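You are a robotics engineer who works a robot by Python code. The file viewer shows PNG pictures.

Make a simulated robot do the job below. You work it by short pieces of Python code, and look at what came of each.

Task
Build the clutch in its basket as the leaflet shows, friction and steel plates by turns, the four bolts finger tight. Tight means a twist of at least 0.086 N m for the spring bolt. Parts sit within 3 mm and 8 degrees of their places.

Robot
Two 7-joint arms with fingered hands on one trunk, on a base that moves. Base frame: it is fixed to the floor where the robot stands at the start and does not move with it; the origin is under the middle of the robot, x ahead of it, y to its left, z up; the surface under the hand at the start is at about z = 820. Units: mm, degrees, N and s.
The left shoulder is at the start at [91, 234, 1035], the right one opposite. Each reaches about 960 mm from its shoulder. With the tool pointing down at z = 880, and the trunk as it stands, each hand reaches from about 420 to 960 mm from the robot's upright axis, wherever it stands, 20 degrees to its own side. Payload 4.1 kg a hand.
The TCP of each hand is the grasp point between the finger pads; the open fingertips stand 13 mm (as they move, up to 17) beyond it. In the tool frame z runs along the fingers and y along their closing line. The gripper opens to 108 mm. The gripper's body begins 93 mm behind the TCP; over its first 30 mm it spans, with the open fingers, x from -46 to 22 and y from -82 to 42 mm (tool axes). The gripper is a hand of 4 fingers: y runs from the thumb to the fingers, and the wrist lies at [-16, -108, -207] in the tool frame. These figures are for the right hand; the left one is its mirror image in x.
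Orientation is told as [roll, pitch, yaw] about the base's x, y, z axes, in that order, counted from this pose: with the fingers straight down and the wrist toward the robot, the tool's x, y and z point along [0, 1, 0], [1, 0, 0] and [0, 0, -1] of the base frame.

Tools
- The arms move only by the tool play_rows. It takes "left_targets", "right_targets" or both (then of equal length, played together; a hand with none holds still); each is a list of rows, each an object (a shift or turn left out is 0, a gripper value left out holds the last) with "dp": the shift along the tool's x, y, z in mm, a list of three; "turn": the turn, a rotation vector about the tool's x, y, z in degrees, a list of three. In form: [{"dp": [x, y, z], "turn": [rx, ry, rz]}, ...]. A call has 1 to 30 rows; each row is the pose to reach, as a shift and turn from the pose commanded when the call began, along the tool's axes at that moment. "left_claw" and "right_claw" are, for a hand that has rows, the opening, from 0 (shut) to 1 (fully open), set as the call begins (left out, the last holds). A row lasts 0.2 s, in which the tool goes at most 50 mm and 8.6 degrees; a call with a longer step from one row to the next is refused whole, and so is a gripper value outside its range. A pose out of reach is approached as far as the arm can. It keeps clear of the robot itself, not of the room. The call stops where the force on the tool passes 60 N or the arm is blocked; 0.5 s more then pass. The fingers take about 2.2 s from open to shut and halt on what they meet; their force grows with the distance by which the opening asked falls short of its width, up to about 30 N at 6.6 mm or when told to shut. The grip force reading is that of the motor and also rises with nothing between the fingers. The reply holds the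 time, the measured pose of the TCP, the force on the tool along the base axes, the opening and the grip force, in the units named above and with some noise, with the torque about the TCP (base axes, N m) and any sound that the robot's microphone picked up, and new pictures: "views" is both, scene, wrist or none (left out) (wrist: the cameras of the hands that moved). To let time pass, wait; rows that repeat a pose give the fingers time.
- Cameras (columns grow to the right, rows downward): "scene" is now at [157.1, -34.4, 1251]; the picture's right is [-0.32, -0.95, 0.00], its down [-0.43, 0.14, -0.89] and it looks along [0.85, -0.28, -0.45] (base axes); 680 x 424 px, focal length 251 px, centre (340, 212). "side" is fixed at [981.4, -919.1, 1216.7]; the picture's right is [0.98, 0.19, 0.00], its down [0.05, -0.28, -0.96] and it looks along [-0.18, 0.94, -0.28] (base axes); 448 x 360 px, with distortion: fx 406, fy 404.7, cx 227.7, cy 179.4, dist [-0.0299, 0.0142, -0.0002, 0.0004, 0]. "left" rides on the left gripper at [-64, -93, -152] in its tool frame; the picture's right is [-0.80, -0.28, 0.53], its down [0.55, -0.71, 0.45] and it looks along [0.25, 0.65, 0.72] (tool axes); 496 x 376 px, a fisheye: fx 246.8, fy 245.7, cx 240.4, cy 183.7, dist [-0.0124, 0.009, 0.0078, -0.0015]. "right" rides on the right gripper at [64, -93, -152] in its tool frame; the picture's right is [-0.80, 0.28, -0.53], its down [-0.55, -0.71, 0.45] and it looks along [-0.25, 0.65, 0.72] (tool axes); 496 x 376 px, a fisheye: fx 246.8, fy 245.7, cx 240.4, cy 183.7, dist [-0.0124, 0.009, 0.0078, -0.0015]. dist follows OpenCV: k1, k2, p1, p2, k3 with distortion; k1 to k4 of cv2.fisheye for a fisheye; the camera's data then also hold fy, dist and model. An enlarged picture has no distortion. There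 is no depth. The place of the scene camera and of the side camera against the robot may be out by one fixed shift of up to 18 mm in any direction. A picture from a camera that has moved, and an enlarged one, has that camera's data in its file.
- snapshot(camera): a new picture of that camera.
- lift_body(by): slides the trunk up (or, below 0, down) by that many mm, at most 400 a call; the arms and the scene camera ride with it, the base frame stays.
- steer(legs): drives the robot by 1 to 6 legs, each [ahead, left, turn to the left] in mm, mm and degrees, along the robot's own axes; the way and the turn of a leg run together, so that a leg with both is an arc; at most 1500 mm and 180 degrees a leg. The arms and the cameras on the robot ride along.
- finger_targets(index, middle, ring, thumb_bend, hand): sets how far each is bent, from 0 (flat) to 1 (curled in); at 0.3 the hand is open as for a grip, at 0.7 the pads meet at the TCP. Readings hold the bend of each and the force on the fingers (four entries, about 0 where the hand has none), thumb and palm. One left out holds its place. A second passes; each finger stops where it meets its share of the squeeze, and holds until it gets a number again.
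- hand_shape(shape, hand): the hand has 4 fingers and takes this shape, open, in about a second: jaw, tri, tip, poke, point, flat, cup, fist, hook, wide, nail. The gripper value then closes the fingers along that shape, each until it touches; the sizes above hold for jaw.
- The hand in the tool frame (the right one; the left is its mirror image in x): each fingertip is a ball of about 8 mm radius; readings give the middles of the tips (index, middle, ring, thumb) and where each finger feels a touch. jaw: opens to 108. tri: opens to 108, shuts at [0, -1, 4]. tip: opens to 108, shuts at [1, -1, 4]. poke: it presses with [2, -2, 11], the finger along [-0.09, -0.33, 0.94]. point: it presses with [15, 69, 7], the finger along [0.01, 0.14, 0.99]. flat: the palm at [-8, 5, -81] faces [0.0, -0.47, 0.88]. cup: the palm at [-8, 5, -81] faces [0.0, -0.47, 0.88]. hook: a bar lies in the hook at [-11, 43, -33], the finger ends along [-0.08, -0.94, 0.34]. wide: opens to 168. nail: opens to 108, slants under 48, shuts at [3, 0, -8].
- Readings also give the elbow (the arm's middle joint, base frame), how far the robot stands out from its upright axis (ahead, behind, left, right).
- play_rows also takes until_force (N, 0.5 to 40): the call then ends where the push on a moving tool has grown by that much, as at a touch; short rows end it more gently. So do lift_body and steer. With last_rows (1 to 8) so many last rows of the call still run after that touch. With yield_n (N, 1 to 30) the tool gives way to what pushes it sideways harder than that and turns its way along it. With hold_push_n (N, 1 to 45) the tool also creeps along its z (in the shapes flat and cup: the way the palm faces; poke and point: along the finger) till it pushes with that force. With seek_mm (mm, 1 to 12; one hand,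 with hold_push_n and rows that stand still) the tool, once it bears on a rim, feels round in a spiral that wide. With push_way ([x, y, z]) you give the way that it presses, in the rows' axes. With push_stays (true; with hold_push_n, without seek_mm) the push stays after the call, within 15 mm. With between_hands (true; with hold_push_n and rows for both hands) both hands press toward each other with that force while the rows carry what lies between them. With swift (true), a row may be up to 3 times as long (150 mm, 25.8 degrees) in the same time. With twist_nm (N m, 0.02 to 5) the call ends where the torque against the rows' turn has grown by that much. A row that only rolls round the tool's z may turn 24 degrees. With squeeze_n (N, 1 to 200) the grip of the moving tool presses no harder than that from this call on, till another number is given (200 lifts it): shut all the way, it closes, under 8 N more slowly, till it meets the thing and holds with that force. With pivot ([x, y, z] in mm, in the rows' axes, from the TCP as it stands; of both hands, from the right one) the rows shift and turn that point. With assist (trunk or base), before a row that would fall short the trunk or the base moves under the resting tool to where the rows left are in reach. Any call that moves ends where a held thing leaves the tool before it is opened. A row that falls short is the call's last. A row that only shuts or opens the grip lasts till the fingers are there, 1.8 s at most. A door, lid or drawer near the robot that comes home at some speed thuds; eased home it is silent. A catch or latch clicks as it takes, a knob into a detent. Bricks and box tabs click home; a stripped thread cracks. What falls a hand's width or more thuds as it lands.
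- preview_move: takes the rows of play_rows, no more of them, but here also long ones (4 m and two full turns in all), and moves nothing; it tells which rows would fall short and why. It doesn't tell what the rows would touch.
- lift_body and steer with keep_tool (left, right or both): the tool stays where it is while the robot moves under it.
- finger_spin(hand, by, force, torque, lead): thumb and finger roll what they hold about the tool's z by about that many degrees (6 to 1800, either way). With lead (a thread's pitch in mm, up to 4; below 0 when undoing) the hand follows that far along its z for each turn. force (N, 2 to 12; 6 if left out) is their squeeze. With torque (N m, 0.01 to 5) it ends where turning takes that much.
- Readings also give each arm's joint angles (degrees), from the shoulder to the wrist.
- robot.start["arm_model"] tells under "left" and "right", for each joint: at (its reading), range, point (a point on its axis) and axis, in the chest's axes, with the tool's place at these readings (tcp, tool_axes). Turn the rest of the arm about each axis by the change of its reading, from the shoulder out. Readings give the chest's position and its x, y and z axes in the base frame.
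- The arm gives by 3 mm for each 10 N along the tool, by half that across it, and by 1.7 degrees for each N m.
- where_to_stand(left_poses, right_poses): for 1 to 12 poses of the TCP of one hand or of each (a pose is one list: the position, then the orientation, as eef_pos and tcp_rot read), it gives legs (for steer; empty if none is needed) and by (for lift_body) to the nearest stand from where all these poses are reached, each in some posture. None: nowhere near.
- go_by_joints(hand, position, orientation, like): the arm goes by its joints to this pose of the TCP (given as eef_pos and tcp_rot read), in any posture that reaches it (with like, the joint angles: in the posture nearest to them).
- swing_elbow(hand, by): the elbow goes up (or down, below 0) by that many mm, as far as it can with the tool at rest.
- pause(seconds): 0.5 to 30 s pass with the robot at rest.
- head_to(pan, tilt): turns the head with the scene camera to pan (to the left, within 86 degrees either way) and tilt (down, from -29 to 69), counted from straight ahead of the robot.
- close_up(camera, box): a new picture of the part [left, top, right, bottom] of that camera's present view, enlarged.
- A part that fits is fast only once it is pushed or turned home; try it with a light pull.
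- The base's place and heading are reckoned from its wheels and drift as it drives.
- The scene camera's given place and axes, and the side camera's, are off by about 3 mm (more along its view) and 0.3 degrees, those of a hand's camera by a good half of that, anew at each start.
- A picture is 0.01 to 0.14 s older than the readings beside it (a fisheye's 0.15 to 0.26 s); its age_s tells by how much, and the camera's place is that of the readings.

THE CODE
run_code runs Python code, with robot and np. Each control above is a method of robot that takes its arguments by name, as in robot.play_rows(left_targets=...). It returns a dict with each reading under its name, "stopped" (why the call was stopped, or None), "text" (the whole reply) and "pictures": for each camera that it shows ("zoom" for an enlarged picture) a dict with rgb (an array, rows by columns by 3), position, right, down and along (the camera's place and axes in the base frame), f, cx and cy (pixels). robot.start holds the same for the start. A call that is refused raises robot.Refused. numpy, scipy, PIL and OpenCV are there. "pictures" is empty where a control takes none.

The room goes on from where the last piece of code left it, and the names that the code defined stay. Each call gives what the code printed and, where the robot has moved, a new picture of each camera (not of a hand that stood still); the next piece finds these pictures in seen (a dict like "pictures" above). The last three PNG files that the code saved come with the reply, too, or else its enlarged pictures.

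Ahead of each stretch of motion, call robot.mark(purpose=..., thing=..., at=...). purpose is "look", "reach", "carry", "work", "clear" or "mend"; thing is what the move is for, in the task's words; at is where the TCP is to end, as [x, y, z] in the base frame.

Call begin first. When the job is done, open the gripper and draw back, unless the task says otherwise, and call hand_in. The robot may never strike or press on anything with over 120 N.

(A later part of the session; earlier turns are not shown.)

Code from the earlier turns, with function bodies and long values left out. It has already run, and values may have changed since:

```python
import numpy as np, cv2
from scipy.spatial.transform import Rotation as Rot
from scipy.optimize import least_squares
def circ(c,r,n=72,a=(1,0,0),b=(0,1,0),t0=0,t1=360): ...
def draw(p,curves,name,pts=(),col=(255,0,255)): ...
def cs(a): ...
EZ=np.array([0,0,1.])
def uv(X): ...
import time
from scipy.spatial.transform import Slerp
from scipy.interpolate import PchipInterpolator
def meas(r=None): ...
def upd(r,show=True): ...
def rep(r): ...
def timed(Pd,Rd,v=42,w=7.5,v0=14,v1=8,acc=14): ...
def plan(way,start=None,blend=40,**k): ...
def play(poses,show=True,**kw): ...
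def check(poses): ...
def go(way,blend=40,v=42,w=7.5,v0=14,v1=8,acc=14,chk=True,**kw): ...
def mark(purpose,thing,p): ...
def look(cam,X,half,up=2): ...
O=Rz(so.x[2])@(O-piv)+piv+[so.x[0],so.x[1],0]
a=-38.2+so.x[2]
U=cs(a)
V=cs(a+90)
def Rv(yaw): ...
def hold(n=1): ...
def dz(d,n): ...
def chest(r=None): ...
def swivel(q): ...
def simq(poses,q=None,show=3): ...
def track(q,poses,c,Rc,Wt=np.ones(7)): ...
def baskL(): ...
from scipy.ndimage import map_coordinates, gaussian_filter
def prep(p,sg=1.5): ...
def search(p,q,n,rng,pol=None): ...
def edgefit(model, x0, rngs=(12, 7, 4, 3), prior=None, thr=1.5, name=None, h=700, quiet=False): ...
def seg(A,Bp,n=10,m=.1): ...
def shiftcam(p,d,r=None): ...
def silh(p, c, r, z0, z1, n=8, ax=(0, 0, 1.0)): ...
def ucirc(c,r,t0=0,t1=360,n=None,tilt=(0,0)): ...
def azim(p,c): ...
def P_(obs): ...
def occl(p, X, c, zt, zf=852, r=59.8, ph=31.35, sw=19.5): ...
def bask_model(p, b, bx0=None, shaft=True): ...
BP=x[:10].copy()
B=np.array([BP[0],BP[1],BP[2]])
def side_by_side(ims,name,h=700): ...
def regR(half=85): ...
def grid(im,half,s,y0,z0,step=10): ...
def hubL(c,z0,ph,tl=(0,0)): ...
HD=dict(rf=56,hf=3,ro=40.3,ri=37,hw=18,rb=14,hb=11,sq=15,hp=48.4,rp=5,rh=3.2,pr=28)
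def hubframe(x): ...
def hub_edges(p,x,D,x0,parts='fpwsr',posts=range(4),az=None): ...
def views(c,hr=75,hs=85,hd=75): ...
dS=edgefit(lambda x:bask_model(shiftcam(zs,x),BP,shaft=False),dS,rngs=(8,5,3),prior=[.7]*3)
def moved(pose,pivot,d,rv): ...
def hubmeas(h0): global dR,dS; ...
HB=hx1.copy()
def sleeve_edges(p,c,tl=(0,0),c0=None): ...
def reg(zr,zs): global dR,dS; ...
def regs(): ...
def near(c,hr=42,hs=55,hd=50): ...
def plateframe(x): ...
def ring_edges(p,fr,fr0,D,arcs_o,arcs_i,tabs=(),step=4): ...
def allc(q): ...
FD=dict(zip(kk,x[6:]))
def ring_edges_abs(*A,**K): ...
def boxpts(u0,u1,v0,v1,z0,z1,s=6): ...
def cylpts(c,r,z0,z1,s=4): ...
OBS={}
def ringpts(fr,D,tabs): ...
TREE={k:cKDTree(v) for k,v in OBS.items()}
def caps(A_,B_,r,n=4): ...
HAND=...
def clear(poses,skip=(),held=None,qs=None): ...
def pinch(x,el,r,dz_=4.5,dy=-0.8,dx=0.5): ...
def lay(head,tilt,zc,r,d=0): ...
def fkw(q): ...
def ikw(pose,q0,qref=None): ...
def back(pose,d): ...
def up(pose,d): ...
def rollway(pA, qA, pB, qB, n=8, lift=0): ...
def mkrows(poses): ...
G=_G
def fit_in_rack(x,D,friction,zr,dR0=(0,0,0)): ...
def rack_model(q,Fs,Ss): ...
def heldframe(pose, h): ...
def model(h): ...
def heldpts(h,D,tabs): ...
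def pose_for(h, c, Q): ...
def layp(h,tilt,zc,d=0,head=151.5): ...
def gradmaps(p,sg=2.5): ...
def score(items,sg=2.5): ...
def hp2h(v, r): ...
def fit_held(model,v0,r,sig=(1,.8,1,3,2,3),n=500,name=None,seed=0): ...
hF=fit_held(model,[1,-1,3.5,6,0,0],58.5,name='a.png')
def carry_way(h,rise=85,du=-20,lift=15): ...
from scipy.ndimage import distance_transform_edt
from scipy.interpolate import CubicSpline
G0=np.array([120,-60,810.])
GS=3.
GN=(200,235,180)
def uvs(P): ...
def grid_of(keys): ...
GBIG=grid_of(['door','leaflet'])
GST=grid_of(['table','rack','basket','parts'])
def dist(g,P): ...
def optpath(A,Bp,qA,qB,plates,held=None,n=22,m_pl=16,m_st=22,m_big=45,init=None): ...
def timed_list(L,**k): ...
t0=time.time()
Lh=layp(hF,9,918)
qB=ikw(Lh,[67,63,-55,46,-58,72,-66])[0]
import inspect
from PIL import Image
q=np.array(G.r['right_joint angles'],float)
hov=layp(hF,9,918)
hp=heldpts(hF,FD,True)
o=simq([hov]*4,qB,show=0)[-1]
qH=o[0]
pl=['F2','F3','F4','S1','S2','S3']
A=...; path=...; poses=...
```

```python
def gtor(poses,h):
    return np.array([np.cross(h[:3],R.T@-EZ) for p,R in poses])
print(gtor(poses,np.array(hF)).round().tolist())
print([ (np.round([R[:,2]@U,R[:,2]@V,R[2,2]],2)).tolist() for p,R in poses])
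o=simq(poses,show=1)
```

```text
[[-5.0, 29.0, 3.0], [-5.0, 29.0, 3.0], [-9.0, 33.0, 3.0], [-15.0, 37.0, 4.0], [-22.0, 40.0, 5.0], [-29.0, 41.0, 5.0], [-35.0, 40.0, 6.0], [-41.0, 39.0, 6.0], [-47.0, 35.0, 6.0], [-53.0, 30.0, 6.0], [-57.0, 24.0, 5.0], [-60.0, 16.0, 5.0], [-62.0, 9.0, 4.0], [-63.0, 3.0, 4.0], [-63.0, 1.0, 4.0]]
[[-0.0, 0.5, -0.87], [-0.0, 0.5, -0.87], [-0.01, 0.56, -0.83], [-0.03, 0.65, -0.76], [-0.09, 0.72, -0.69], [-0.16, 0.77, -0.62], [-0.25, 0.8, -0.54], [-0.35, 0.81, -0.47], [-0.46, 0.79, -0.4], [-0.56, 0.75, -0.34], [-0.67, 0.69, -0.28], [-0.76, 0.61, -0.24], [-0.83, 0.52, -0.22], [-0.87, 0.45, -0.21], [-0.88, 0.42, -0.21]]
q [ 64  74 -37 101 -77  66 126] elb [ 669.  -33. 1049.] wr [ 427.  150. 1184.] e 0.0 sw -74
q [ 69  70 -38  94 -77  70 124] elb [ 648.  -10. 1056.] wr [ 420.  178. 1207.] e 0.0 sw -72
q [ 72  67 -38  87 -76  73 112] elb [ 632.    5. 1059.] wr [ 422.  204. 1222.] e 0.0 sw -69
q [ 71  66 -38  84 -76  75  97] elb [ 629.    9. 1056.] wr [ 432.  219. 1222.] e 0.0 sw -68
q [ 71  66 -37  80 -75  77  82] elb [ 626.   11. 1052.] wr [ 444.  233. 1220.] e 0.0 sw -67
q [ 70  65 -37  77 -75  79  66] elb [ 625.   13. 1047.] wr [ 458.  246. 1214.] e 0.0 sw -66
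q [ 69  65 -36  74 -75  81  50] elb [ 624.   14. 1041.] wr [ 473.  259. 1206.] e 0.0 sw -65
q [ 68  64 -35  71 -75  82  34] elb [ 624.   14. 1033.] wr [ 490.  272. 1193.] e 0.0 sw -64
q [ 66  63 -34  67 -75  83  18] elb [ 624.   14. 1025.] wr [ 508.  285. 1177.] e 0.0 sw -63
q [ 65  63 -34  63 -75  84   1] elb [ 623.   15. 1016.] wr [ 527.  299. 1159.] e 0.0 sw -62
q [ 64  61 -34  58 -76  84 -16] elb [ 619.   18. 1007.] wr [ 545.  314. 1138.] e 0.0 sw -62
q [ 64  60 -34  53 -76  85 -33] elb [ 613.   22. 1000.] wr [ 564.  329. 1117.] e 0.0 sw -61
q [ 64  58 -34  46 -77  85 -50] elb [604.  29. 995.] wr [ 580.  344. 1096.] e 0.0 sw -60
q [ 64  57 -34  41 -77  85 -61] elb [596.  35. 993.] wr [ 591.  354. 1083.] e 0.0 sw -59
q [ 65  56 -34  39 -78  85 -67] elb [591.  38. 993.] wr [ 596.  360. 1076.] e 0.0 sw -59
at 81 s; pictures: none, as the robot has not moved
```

```python
mark('carry','friction plate 1',hov[0])
poses=plan([A]+path[20::20]+[hov],blend=20,v=48,w=11.5,acc=16)
r=play(poses,swift=True)
r=robot.pause(seconds=0.5); upd(r); rep(r)
```

```text
t 84.7 stop None | uv [439.56 447.86 925.4 ] rpy [ -6.5   77.7  -31.91] F [-1.0, -0.3, 0.0] M [-0.01, -0.03, -0.03] w 0.0 ff [19.9, 0.0, 0.0, 0.1, 19.6, 0.0]
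   tips [[1.5, 4.9, 4.0], [-9.0, -2.1, -63.7], [-26.7, -3.7, -71.6], [1.0, -7.4, 2.6]] q [64.2, 56.8, -34.5, 40.9, -76.7, 85.0, -65.9] elb [597.  33. 995.] chest z 1017.6
   >> right_touch: [[1.6, 1.3, 4.6], -, -, [0.8, -2.8, 4.2]] | right joints allow a turn about the tool's z of: [20.0, -100.0]
t 85.2 stop None | uv [439.5  447.94 925.5 ] rpy [ -6.5   77.7  -32.21] F [0.8, -0.4, 0.4] M [0.02, -0.01, 0.01] w 0.0 ff [19.9, 0.0, 0.0, 0.0, 19.7, 0.0]
   tips [[1.5, 4.9, 4.0], [-9.0, -2.1, -63.7], [-26.7, -3.7, -71.6], [1.0, -7.4, 2.6]] q [64.2, 56.9, -34.5, 41.1, -76.7, 84.8, -65.6] elb [597.  33. 995.] chest z 1017.7
   >> right_mean force: [0.02, 0.02, 0.13] | right_touch: [[1.8, 0.7, 4.2], -, -, [0.6, -1.5, 3.8]]
t 85.2 stop None | uv [439.5  447.94 925.5 ] rpy [ -6.5   77.7  -32.21] F [0.8, -0.4, 0.4] M [0.02, -0.01, 0.01] w 0.0 ff [19.9, 0.0, 0.0, 0.0, 19.7, 0.0]
   tips [[1.5, 4.9, 4.0], [-9.0, -2.1, -63.7], [-26.7, -3.7, -71.6], [1.0, -7.4, 2.6]] q [64.2, 56.9, -34.5, 41.1, -76.7, 84.8, -65.6] elb [597.  33. 995.] chest z 1017.7
   >> right_mean force: [0.02, 0.02, 0.13] | right_touch: [[1.8, 0.7, 4.2], -, -, [0.6, -1.5, 3.8]]
at 85 s; pictures: scene, right, side
```

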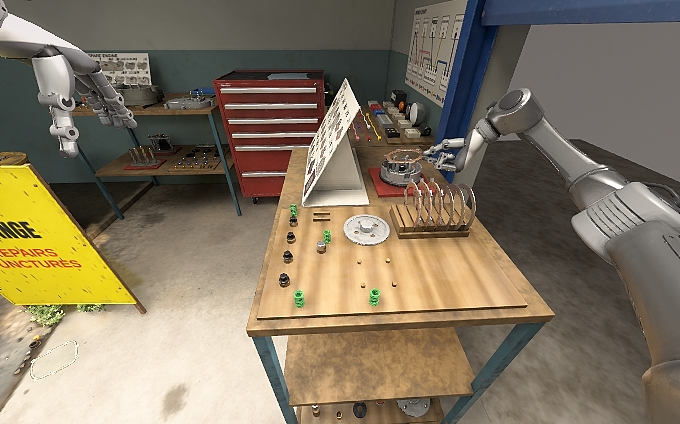

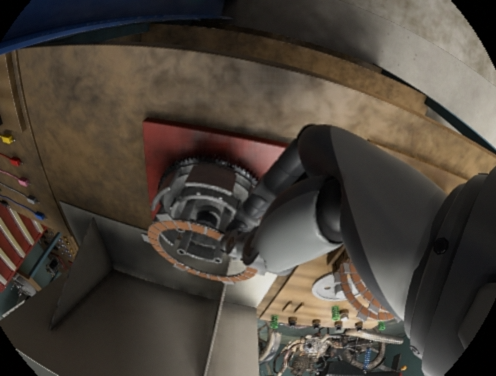

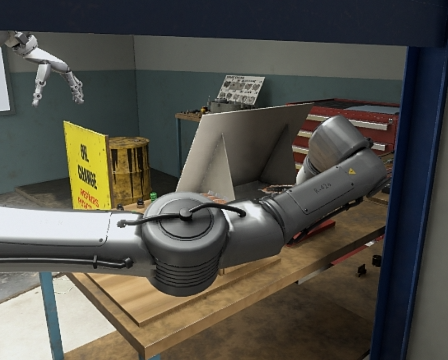

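```python
pose=meas(); fr=heldframe(pose,hF); cC=(fr[0]+B)/2
zr=look('right',cC,95,2); zs=look('scene',cC,100,2); zl=look('left',cC,100,2)
def platecurves(fr,D,tabs=True):
    c,e1,e2,n=fr; out=[circ(c,D['ro'],60,e1,e2,0,360),circ(c,D['ri'],60,e1,e2,0,360)]
    for k in range(6):
        t=np.radians(60*k+D.get('ph',0)); e=np.cos(t)*e1+np.sin(t)*e2; g=-np.sin(t)*e1+np.cos(t)*e2; rb=D['ro'] if D['rt']>50 else D['ri']
        out.append(np.array([c+e*rb-g*D['tw']/2,c+e*D['rt']-g*D['tw']/2,c+e*D['rt']+g*D['tw']/2,c+e*rb+g*D['tw']/2]))
    return out
for nm,z in (('a',zr),('b',zs),('c',zl)):
    Image.fromarray(z['rgb']).save(nm+'.png'); print(z['rgb'].shape, uv(z['position']).round())
```

```text
(992, 992, 3) [ 587.  454. 1045.]
(848, 1360, 3) [ 152. -227. 1229.]
(992, 992, 3) [-115.   83. 1251.]
at 85 s; pictures: a.png, b.png, c.png
```

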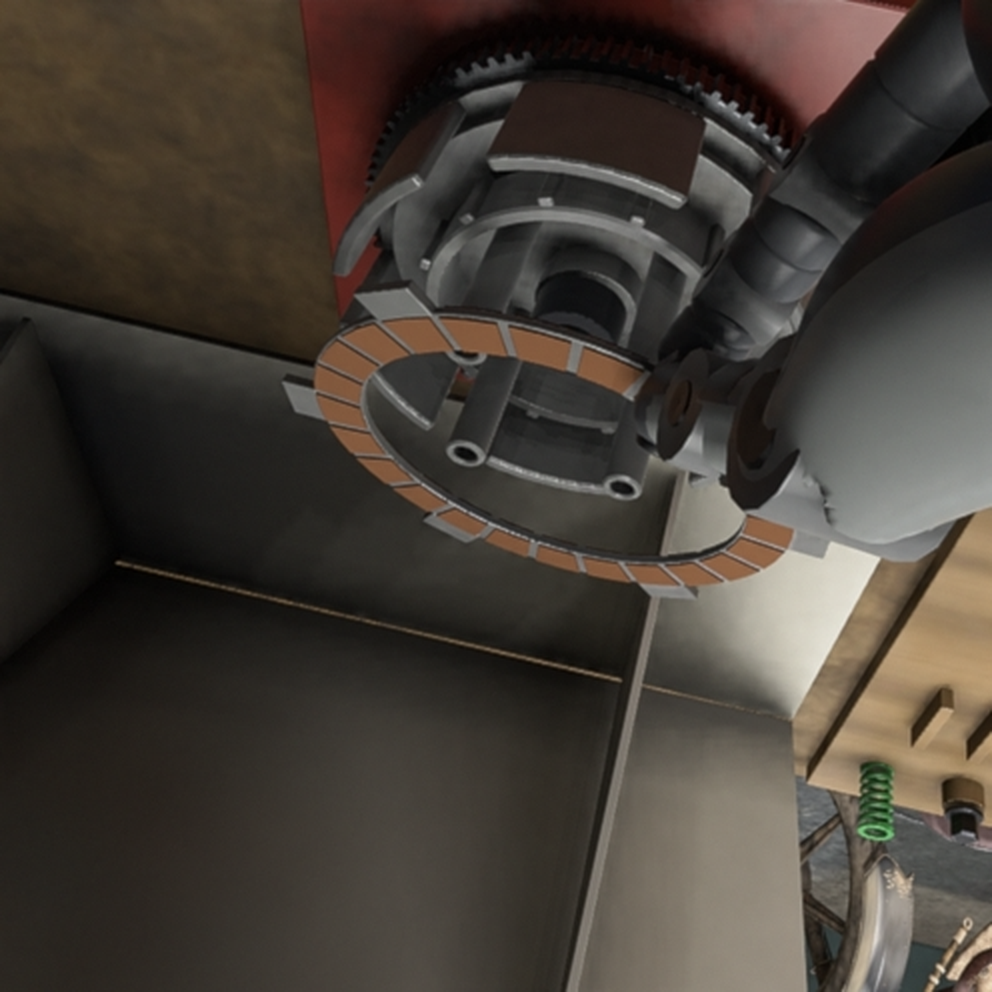

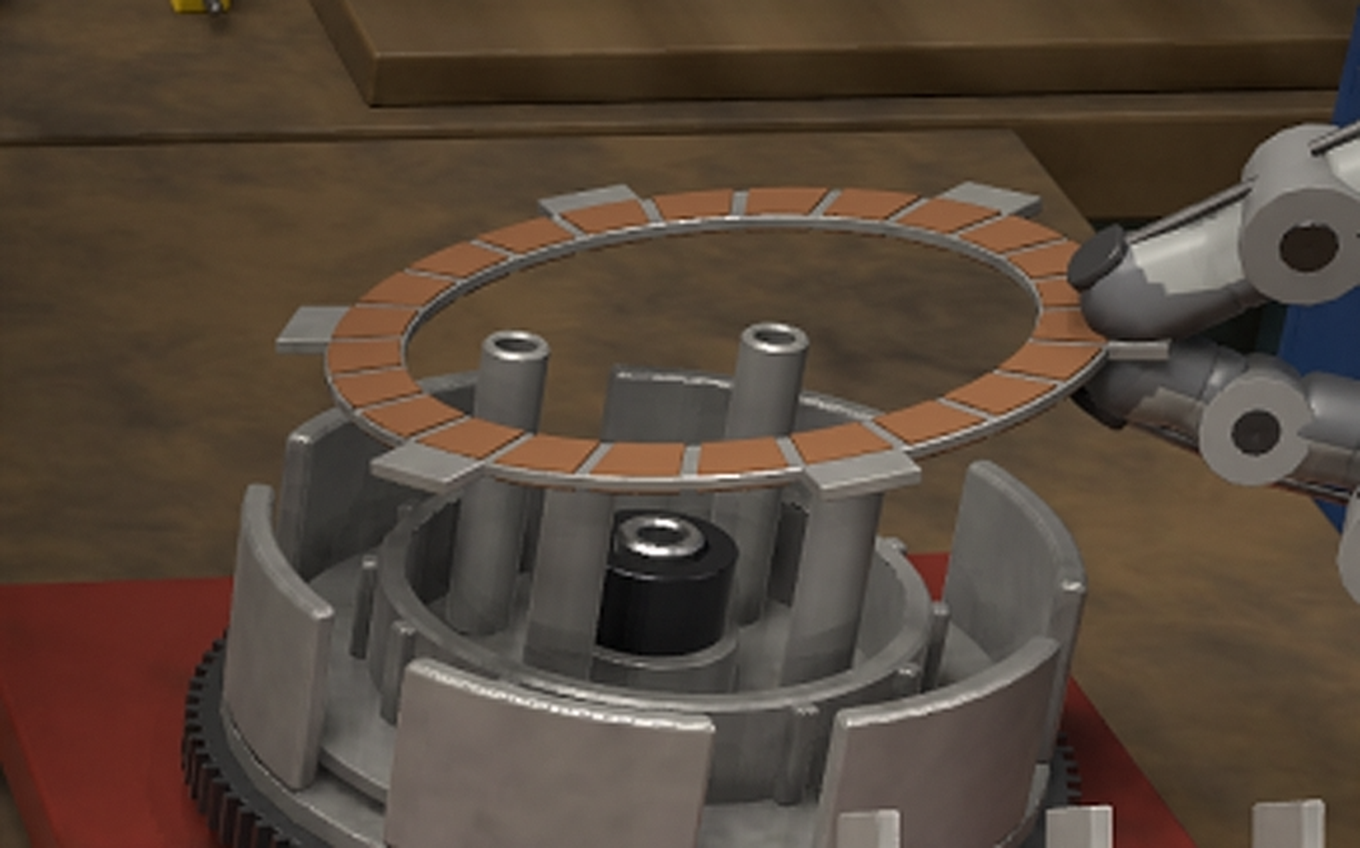

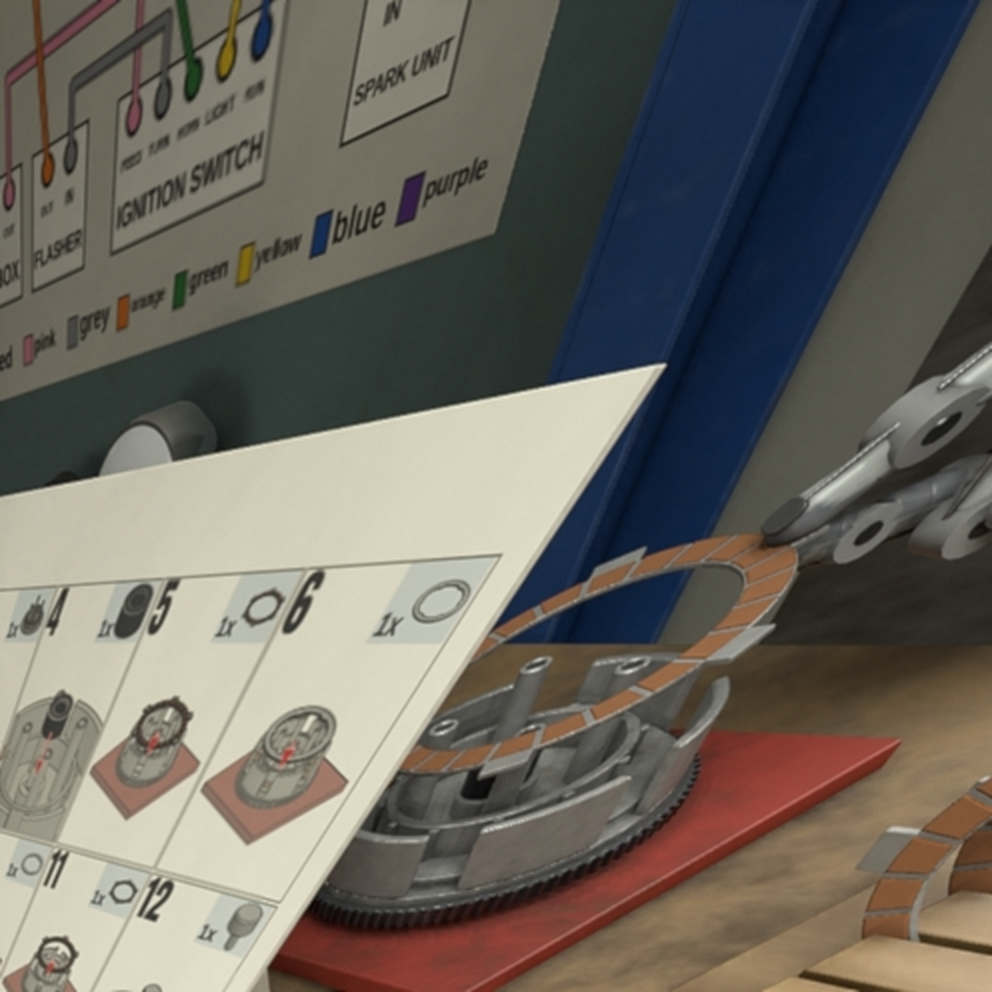

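```python
fB=lambda q,po=[1,2]: bask_model(q,BP,shaft=False)+hub_edges(q,HB,HD,HB,'ph',posts=po)
dS=edgefit(lambda x:fB(shiftcam(zs,x),[0,1]),dS,rngs=(8,5,3),prior=[.7]*3,name='a.png'); print('dS',dS)
dRp=edgefit(lambda x:fB(shiftcam(zr,x),[1,2]),[0,0,0],rngs=(16,10,5,3),prior=[2]*3,name='b.png'); print('dR',dRp)
dL=edgefit(lambda x:fB(shiftcam(zl,x),[0,1,3]),[0,0,0],rngs=(16,10,5,3),prior=[2]*3,name='c.png'); print('dL',dL)
```

```text
fit [ 0.15 -0.17 -0.44] med 0.54 n 216
dS [ 0.15 -0.17 -0.44]
fit [-1.43 -0.1  -0.71] med 0.61 n 251
dR [-1.43 -0.1  -0.71]
fit [-1.1   1.53 -1.56] med 0.64 n 254
dL [-1.1   1.53 -1.56]
at 85 s; pictures: a.png, b.png, c.png
```

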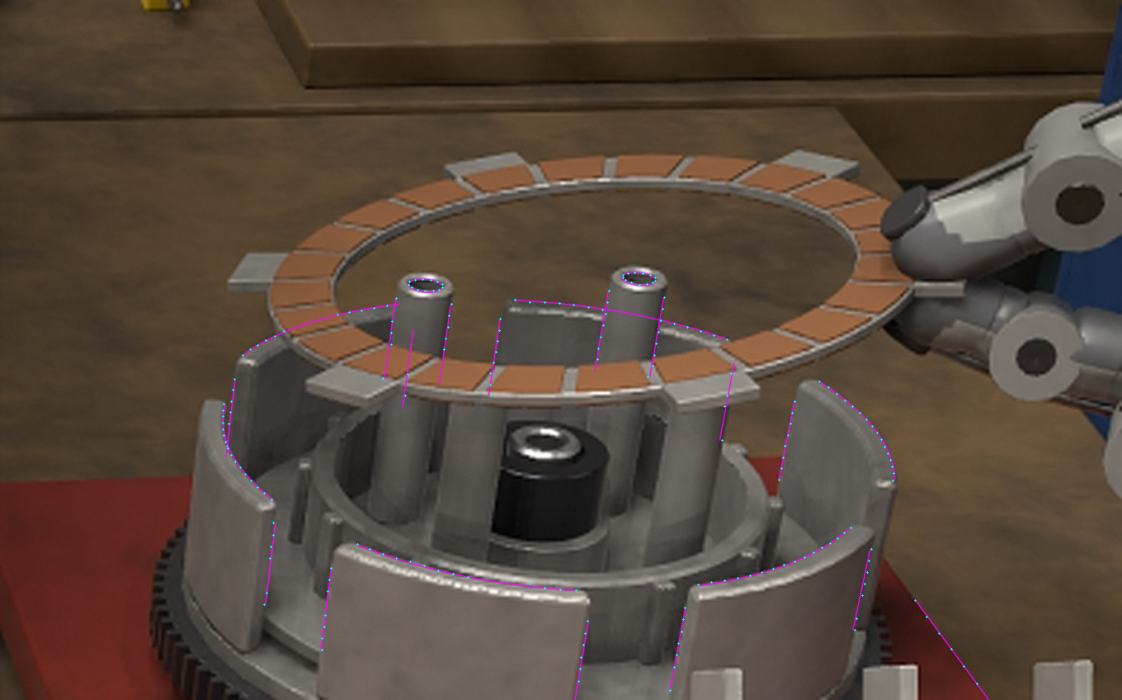

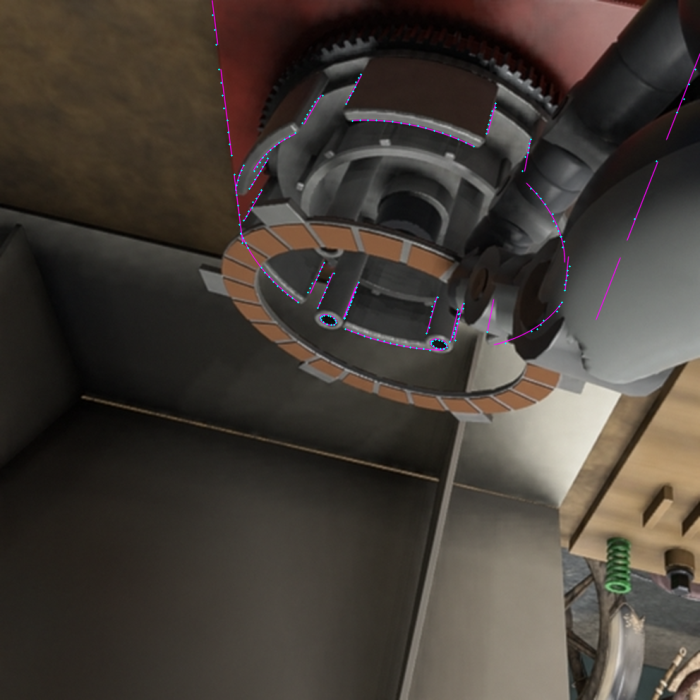

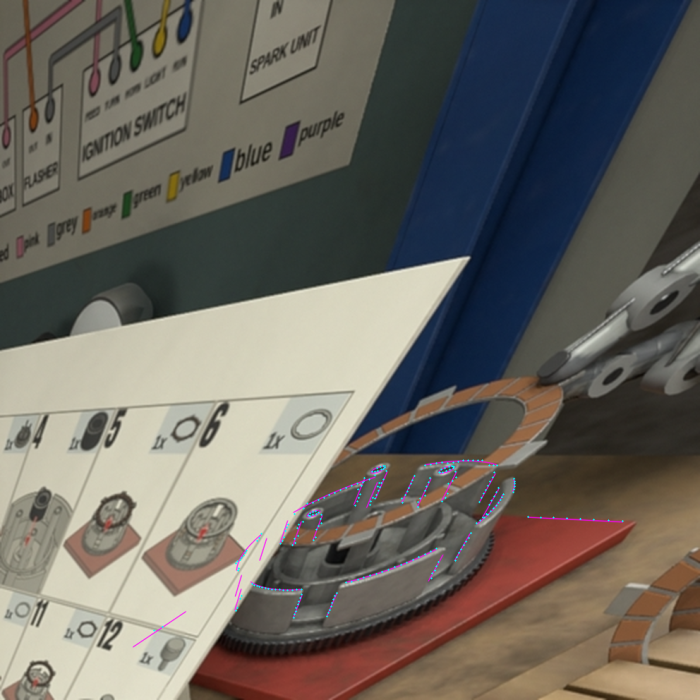

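```python
def ang(e): return (np.degrees(np.arctan2(e@V,e@U)))%360
def report(fr):
    c,e1,e2,n=fr; n=n*np.sign(n[2]); d=c-B; hd=cs(a+151.5); sd=cs(a+241.5)
    print('centre: far %.2f side %.2f z %.2f | e1 az %.2f | tilt far-down %.2f side-down %.2f'%(d@hd,d@sd,c[2],ang(e1),np.degrees(n@hd),np.degrees(n@sd)))
def h2v(h,r): return np.r_[np.array(h[:3])-Rot.from_rotvec(np.radians(h[3:6])).apply([0,0,r]),h[3:6]]
def plate_model(pose,h0,views,D):
    fr0=heldframe(pose,h0)
    def model(h):
        fr=heldframe(pose,h); out=[]
        for p,ao,ai,tb in views: out+=ring_edges(p,fr,fr0,D,ao,ai,tb)
        return out
    model.pose=pose; return model
fr=heldframe(pose,hF); report(fr); print(ang(fr[2]))
AO=[(60*k+8,60*k+52) for k in range(6)]
pr_,ps_,pl_=shiftcam(zr,dRp),shiftcam(zs,dS),shiftcam(zl,dL)
draw(pr_,platecurves(fr,FD),'a.png',pts=[fr[0]+fr[2]*60]); draw(ps_,platecurves(fr,FD),'b.png',pts=[fr[0]+fr[2]*60])
```

```text
centre: far -0.02 side 0.54 z 917.55 | e1 az 331.29 | tilt far-down 8.86 side-down -0.05
61.291138564940695
at 85 s; pictures: a.png, b.png
```

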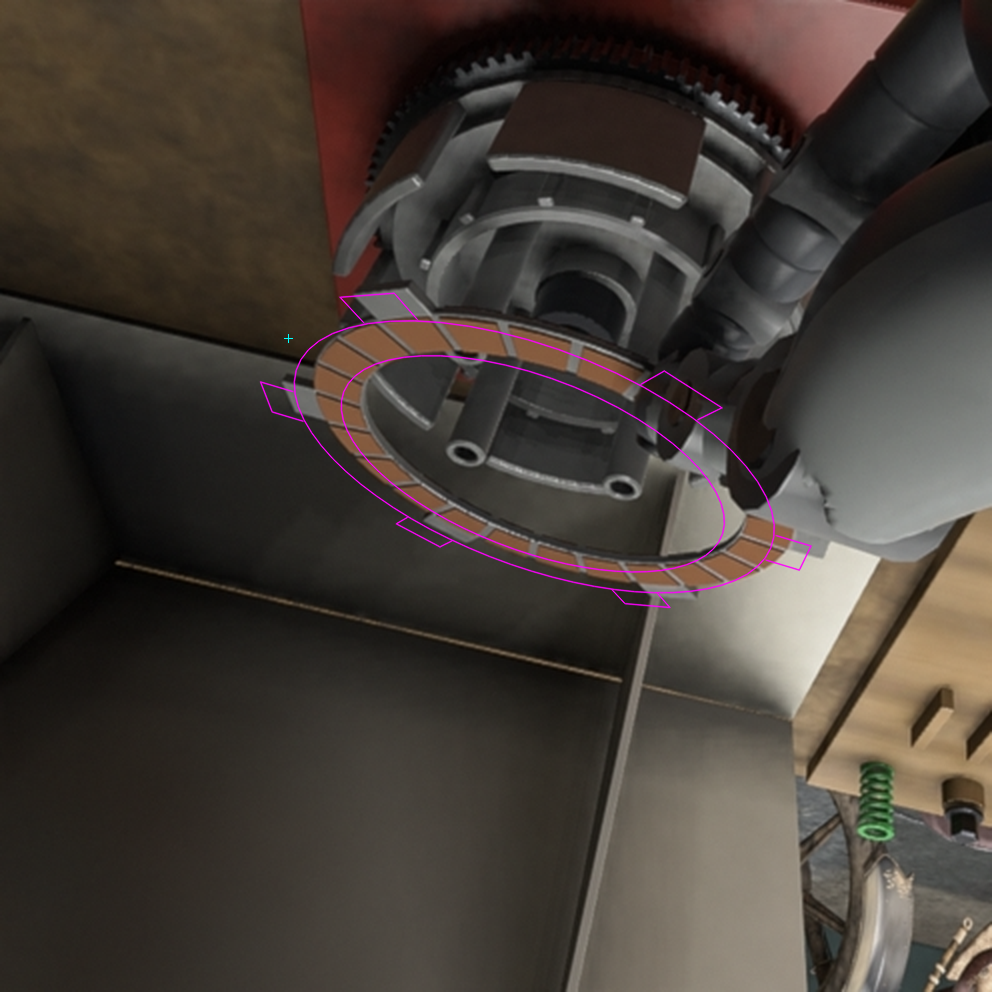

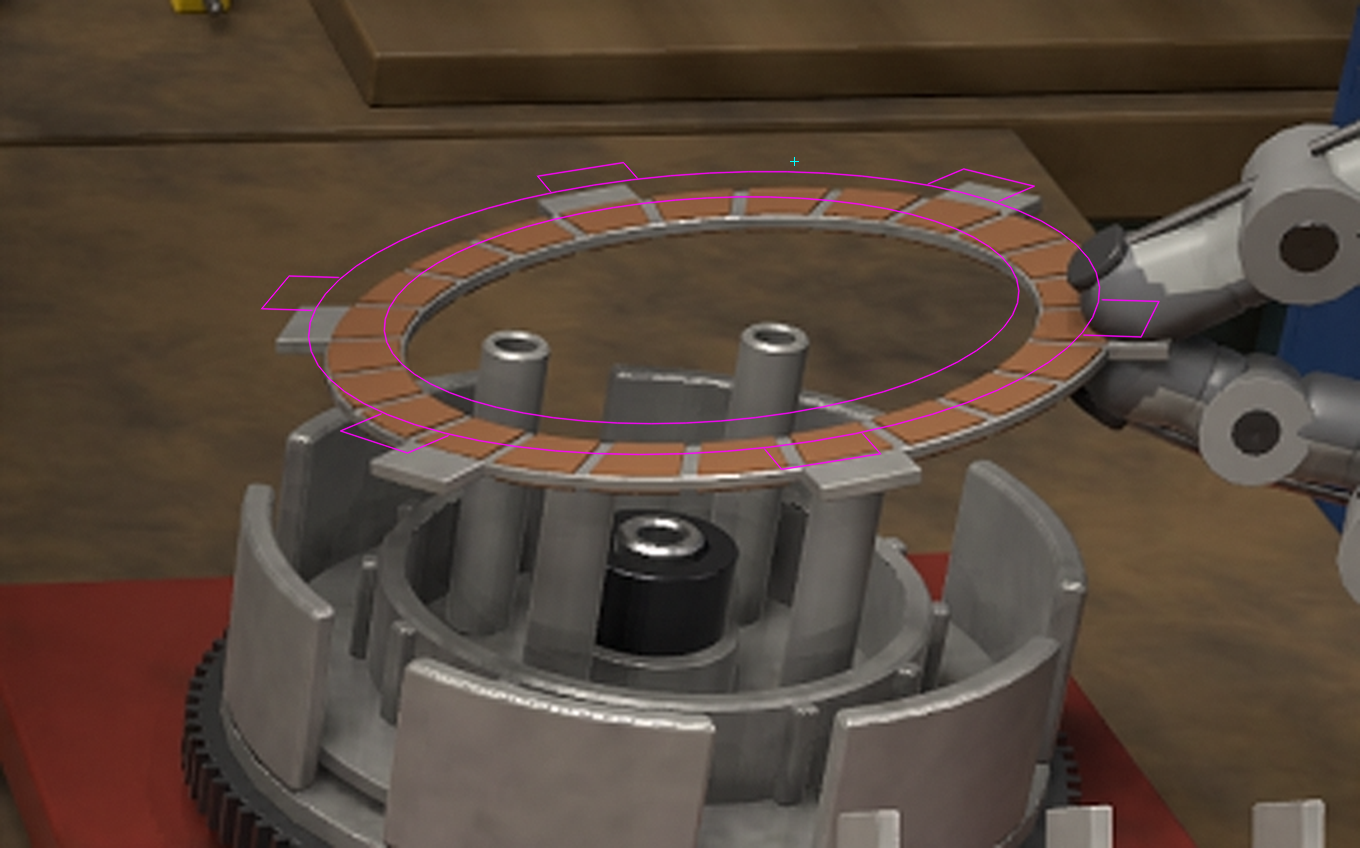

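```python
def viewsF(pr_,ps_,pl_=None):
    v=[(pr_,[(20,52)]+AO[1:4]+[(248,280)],[(15,285)],[1,2,3,4]),(ps_,[(25,52)]+AO[1:],[(-20,330)],[1,2,3,4,5])]
    if pl_ is not None: v.append((pl_,[(15,52),(68,100),(215,232),(248,292),(308,345)],[(-150,100)],[1,4,5]))
    return v
model=plate_model(pose,hF,viewsF(pr_,ps_,pl_),FD)
h1=fit_held(model,h2v(hF,59),59,sig=(1.5,1.2,1.2,3,3,3),name='a.png')
print(h1,h2v(h1,59)); fr=heldframe(pose,h1); report(fr)
draw(pr_,platecurves(fr,FD),'b.png')
```

```text
search [-1.96 -1.28  1.38  2.07  1.45 -1.01] 0.81
fit [ 0.88 -2.61 60.26  2.46  0.76 -1.07] med 0.64 n 626
[ 0.88 -2.61 60.26  2.46  0.76 -1.07] [ 0.12 -0.07  1.32  2.46  0.76 -1.07]
centre: far -3.78 side 3.03 z 915.28 | e1 az 333.64 | tilt far-down 9.72 side-down 0.18
at 85 s; pictures: a.png, b.png
```

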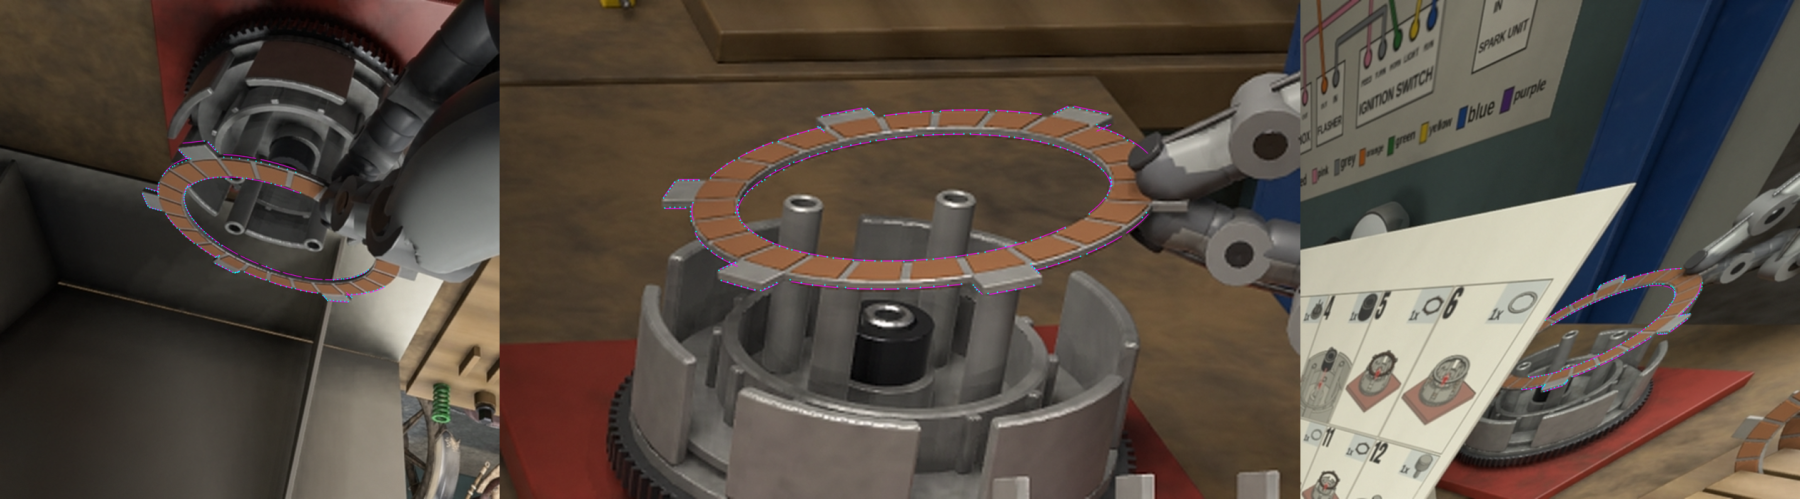

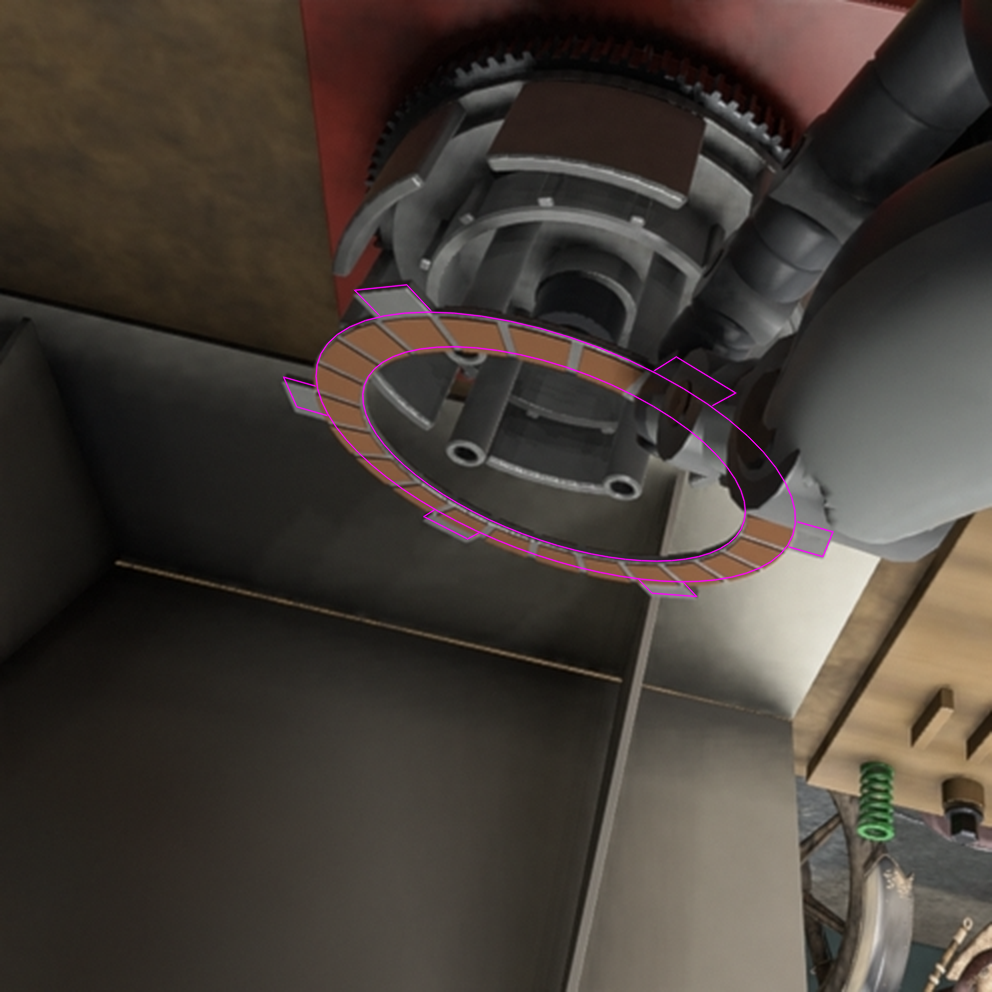

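```python
def plate_now(h,D,r,fit=True,name='a.png',zc=None,views=None,sig=(1,1,1,1.5,1.5,1.5),po=([0,1],[1,2],[0,1,3]),hs=90):
    global dS,dRp,dL,pr_,ps_,pl_
    pose=meas(); fr=heldframe(pose,h); cC=(fr[0]+B)/2
    zr=look('right',cC,95,2); zs=look('scene',cC,hs,2); zl=look('left',cC,100,2)
    dS=edgefit(lambda x:fB(shiftcam(zs,x),po[0]),dS,rngs=(8,5,3),prior=[.7]*3,quiet=True)
    dRp=edgefit(lambda x:fB(shiftcam(zr,x),po[1]),dRp,rngs=(10,5,3),prior=[1.5]*3,quiet=True)
    dL=edgefit(lambda x:fB(shiftcam(zl,x),po[2]),dL,rngs=(8,5,3),prior=[.7]*3,quiet=True)
    print('dS',dS,'dR',dRp,'dL',dL)
    pr_,ps_,pl_=shiftcam(zr,dRp),shiftcam(zs,dS),shiftcam(zl,dL)
    if not fit: return h
    model=plate_model(pose,h,(views or viewsF)(pr_,ps_,pl_),D)
    h=fit_held(model,h2v(h,r),r,sig=sig,name=name); report(heldframe(pose,h)); return h
T1=layp(h1,9,891); T0=layp(h1,9,908)
mark('carry','friction plate 1',T1[0])
r=go([T0,T1],blend=8,v=12,v0=6,v1=4,acc=5)
r=robot.pause(seconds=0.5); upd(r)
h2=plate_now(h1,FD,59); print(h2)
Image.fromarray(pr_['rgb']).save('b.png'); Image.fromarray(ps_['rgb']).save('c.png')
```

```text
t 86.5 stop None | uv [437.24 449.11 900.  ] rpy [ -6.1   78.3  -33.81] F [0.1, -1.2, 0.0] M [-0.04, -0.04, -0.03] w 0.0 ff [19.9, 0.0, 0.0, 0.1, 19.8, 0.0]
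   tips [[1.5, 4.9, 4.0], [-9.0, -2.1, -63.7], [-26.7, -3.7, -71.6], [1.0, -7.4, 2.6]] q [60.6, 56.8, -33.9, 44.3, -76.7, 80.7, -63.7] elb [603.  26. 976.] chest z 1017.8
   >> right_touch: [[2.2, 0.7, 4.5], -, -, [0.7, -1.7, 3.1]] | right joints allow a turn about the tool's z of: [20.0, -100.0]
t 87.0 stop None | uv [436.5  450.43 898.2 ] rpy [ -6.1   78.3  -33.81] F [0.2, 0.1, -1.0] M [0.0, -0.02, 0.0] w 0.0 ff [19.9, 0.0, 0.0, 0.0, 19.7, 0.1]
   tips [[1.5, 4.9, 4.0], [-9.0, -2.1, -63.7], [-26.7, -3.7, -71.6], [1.0, -7.4, 2.6]] q [60.6, 56.7, -33.9, 44.1, -76.7, 80.7, -63.8] elb [603.  26. 976.] chest z 1017.7
   >> right_mean force: [0.21, 0.04, -0.27] | right_touch: [[1.5, 0.9, 3.9], -, -, [1.2, -2.3, 3.2]]
dS [ 0.02 -0.04 -0.62] dR [-1.45 -0.66 -0.93] dL [-1.14  1.52 -1.74]
search [-1.12 -1.34  0.94  3.1   0.21 -1.57] 0.76
fit [-0.82 -4.55 60.14  3.44 -0.15 -1.87] med 0.82 n 556
centre: far 0.45 side 1.85 z 890.55 | e1 az 332.55 | tilt far-down 8.15 side-down 0.74
[-0.82 -4.55 60.14  3.44 -0.15 -1.87]
at 87 s; pictures: scene, right, side, a.png, b.png, c.png
```

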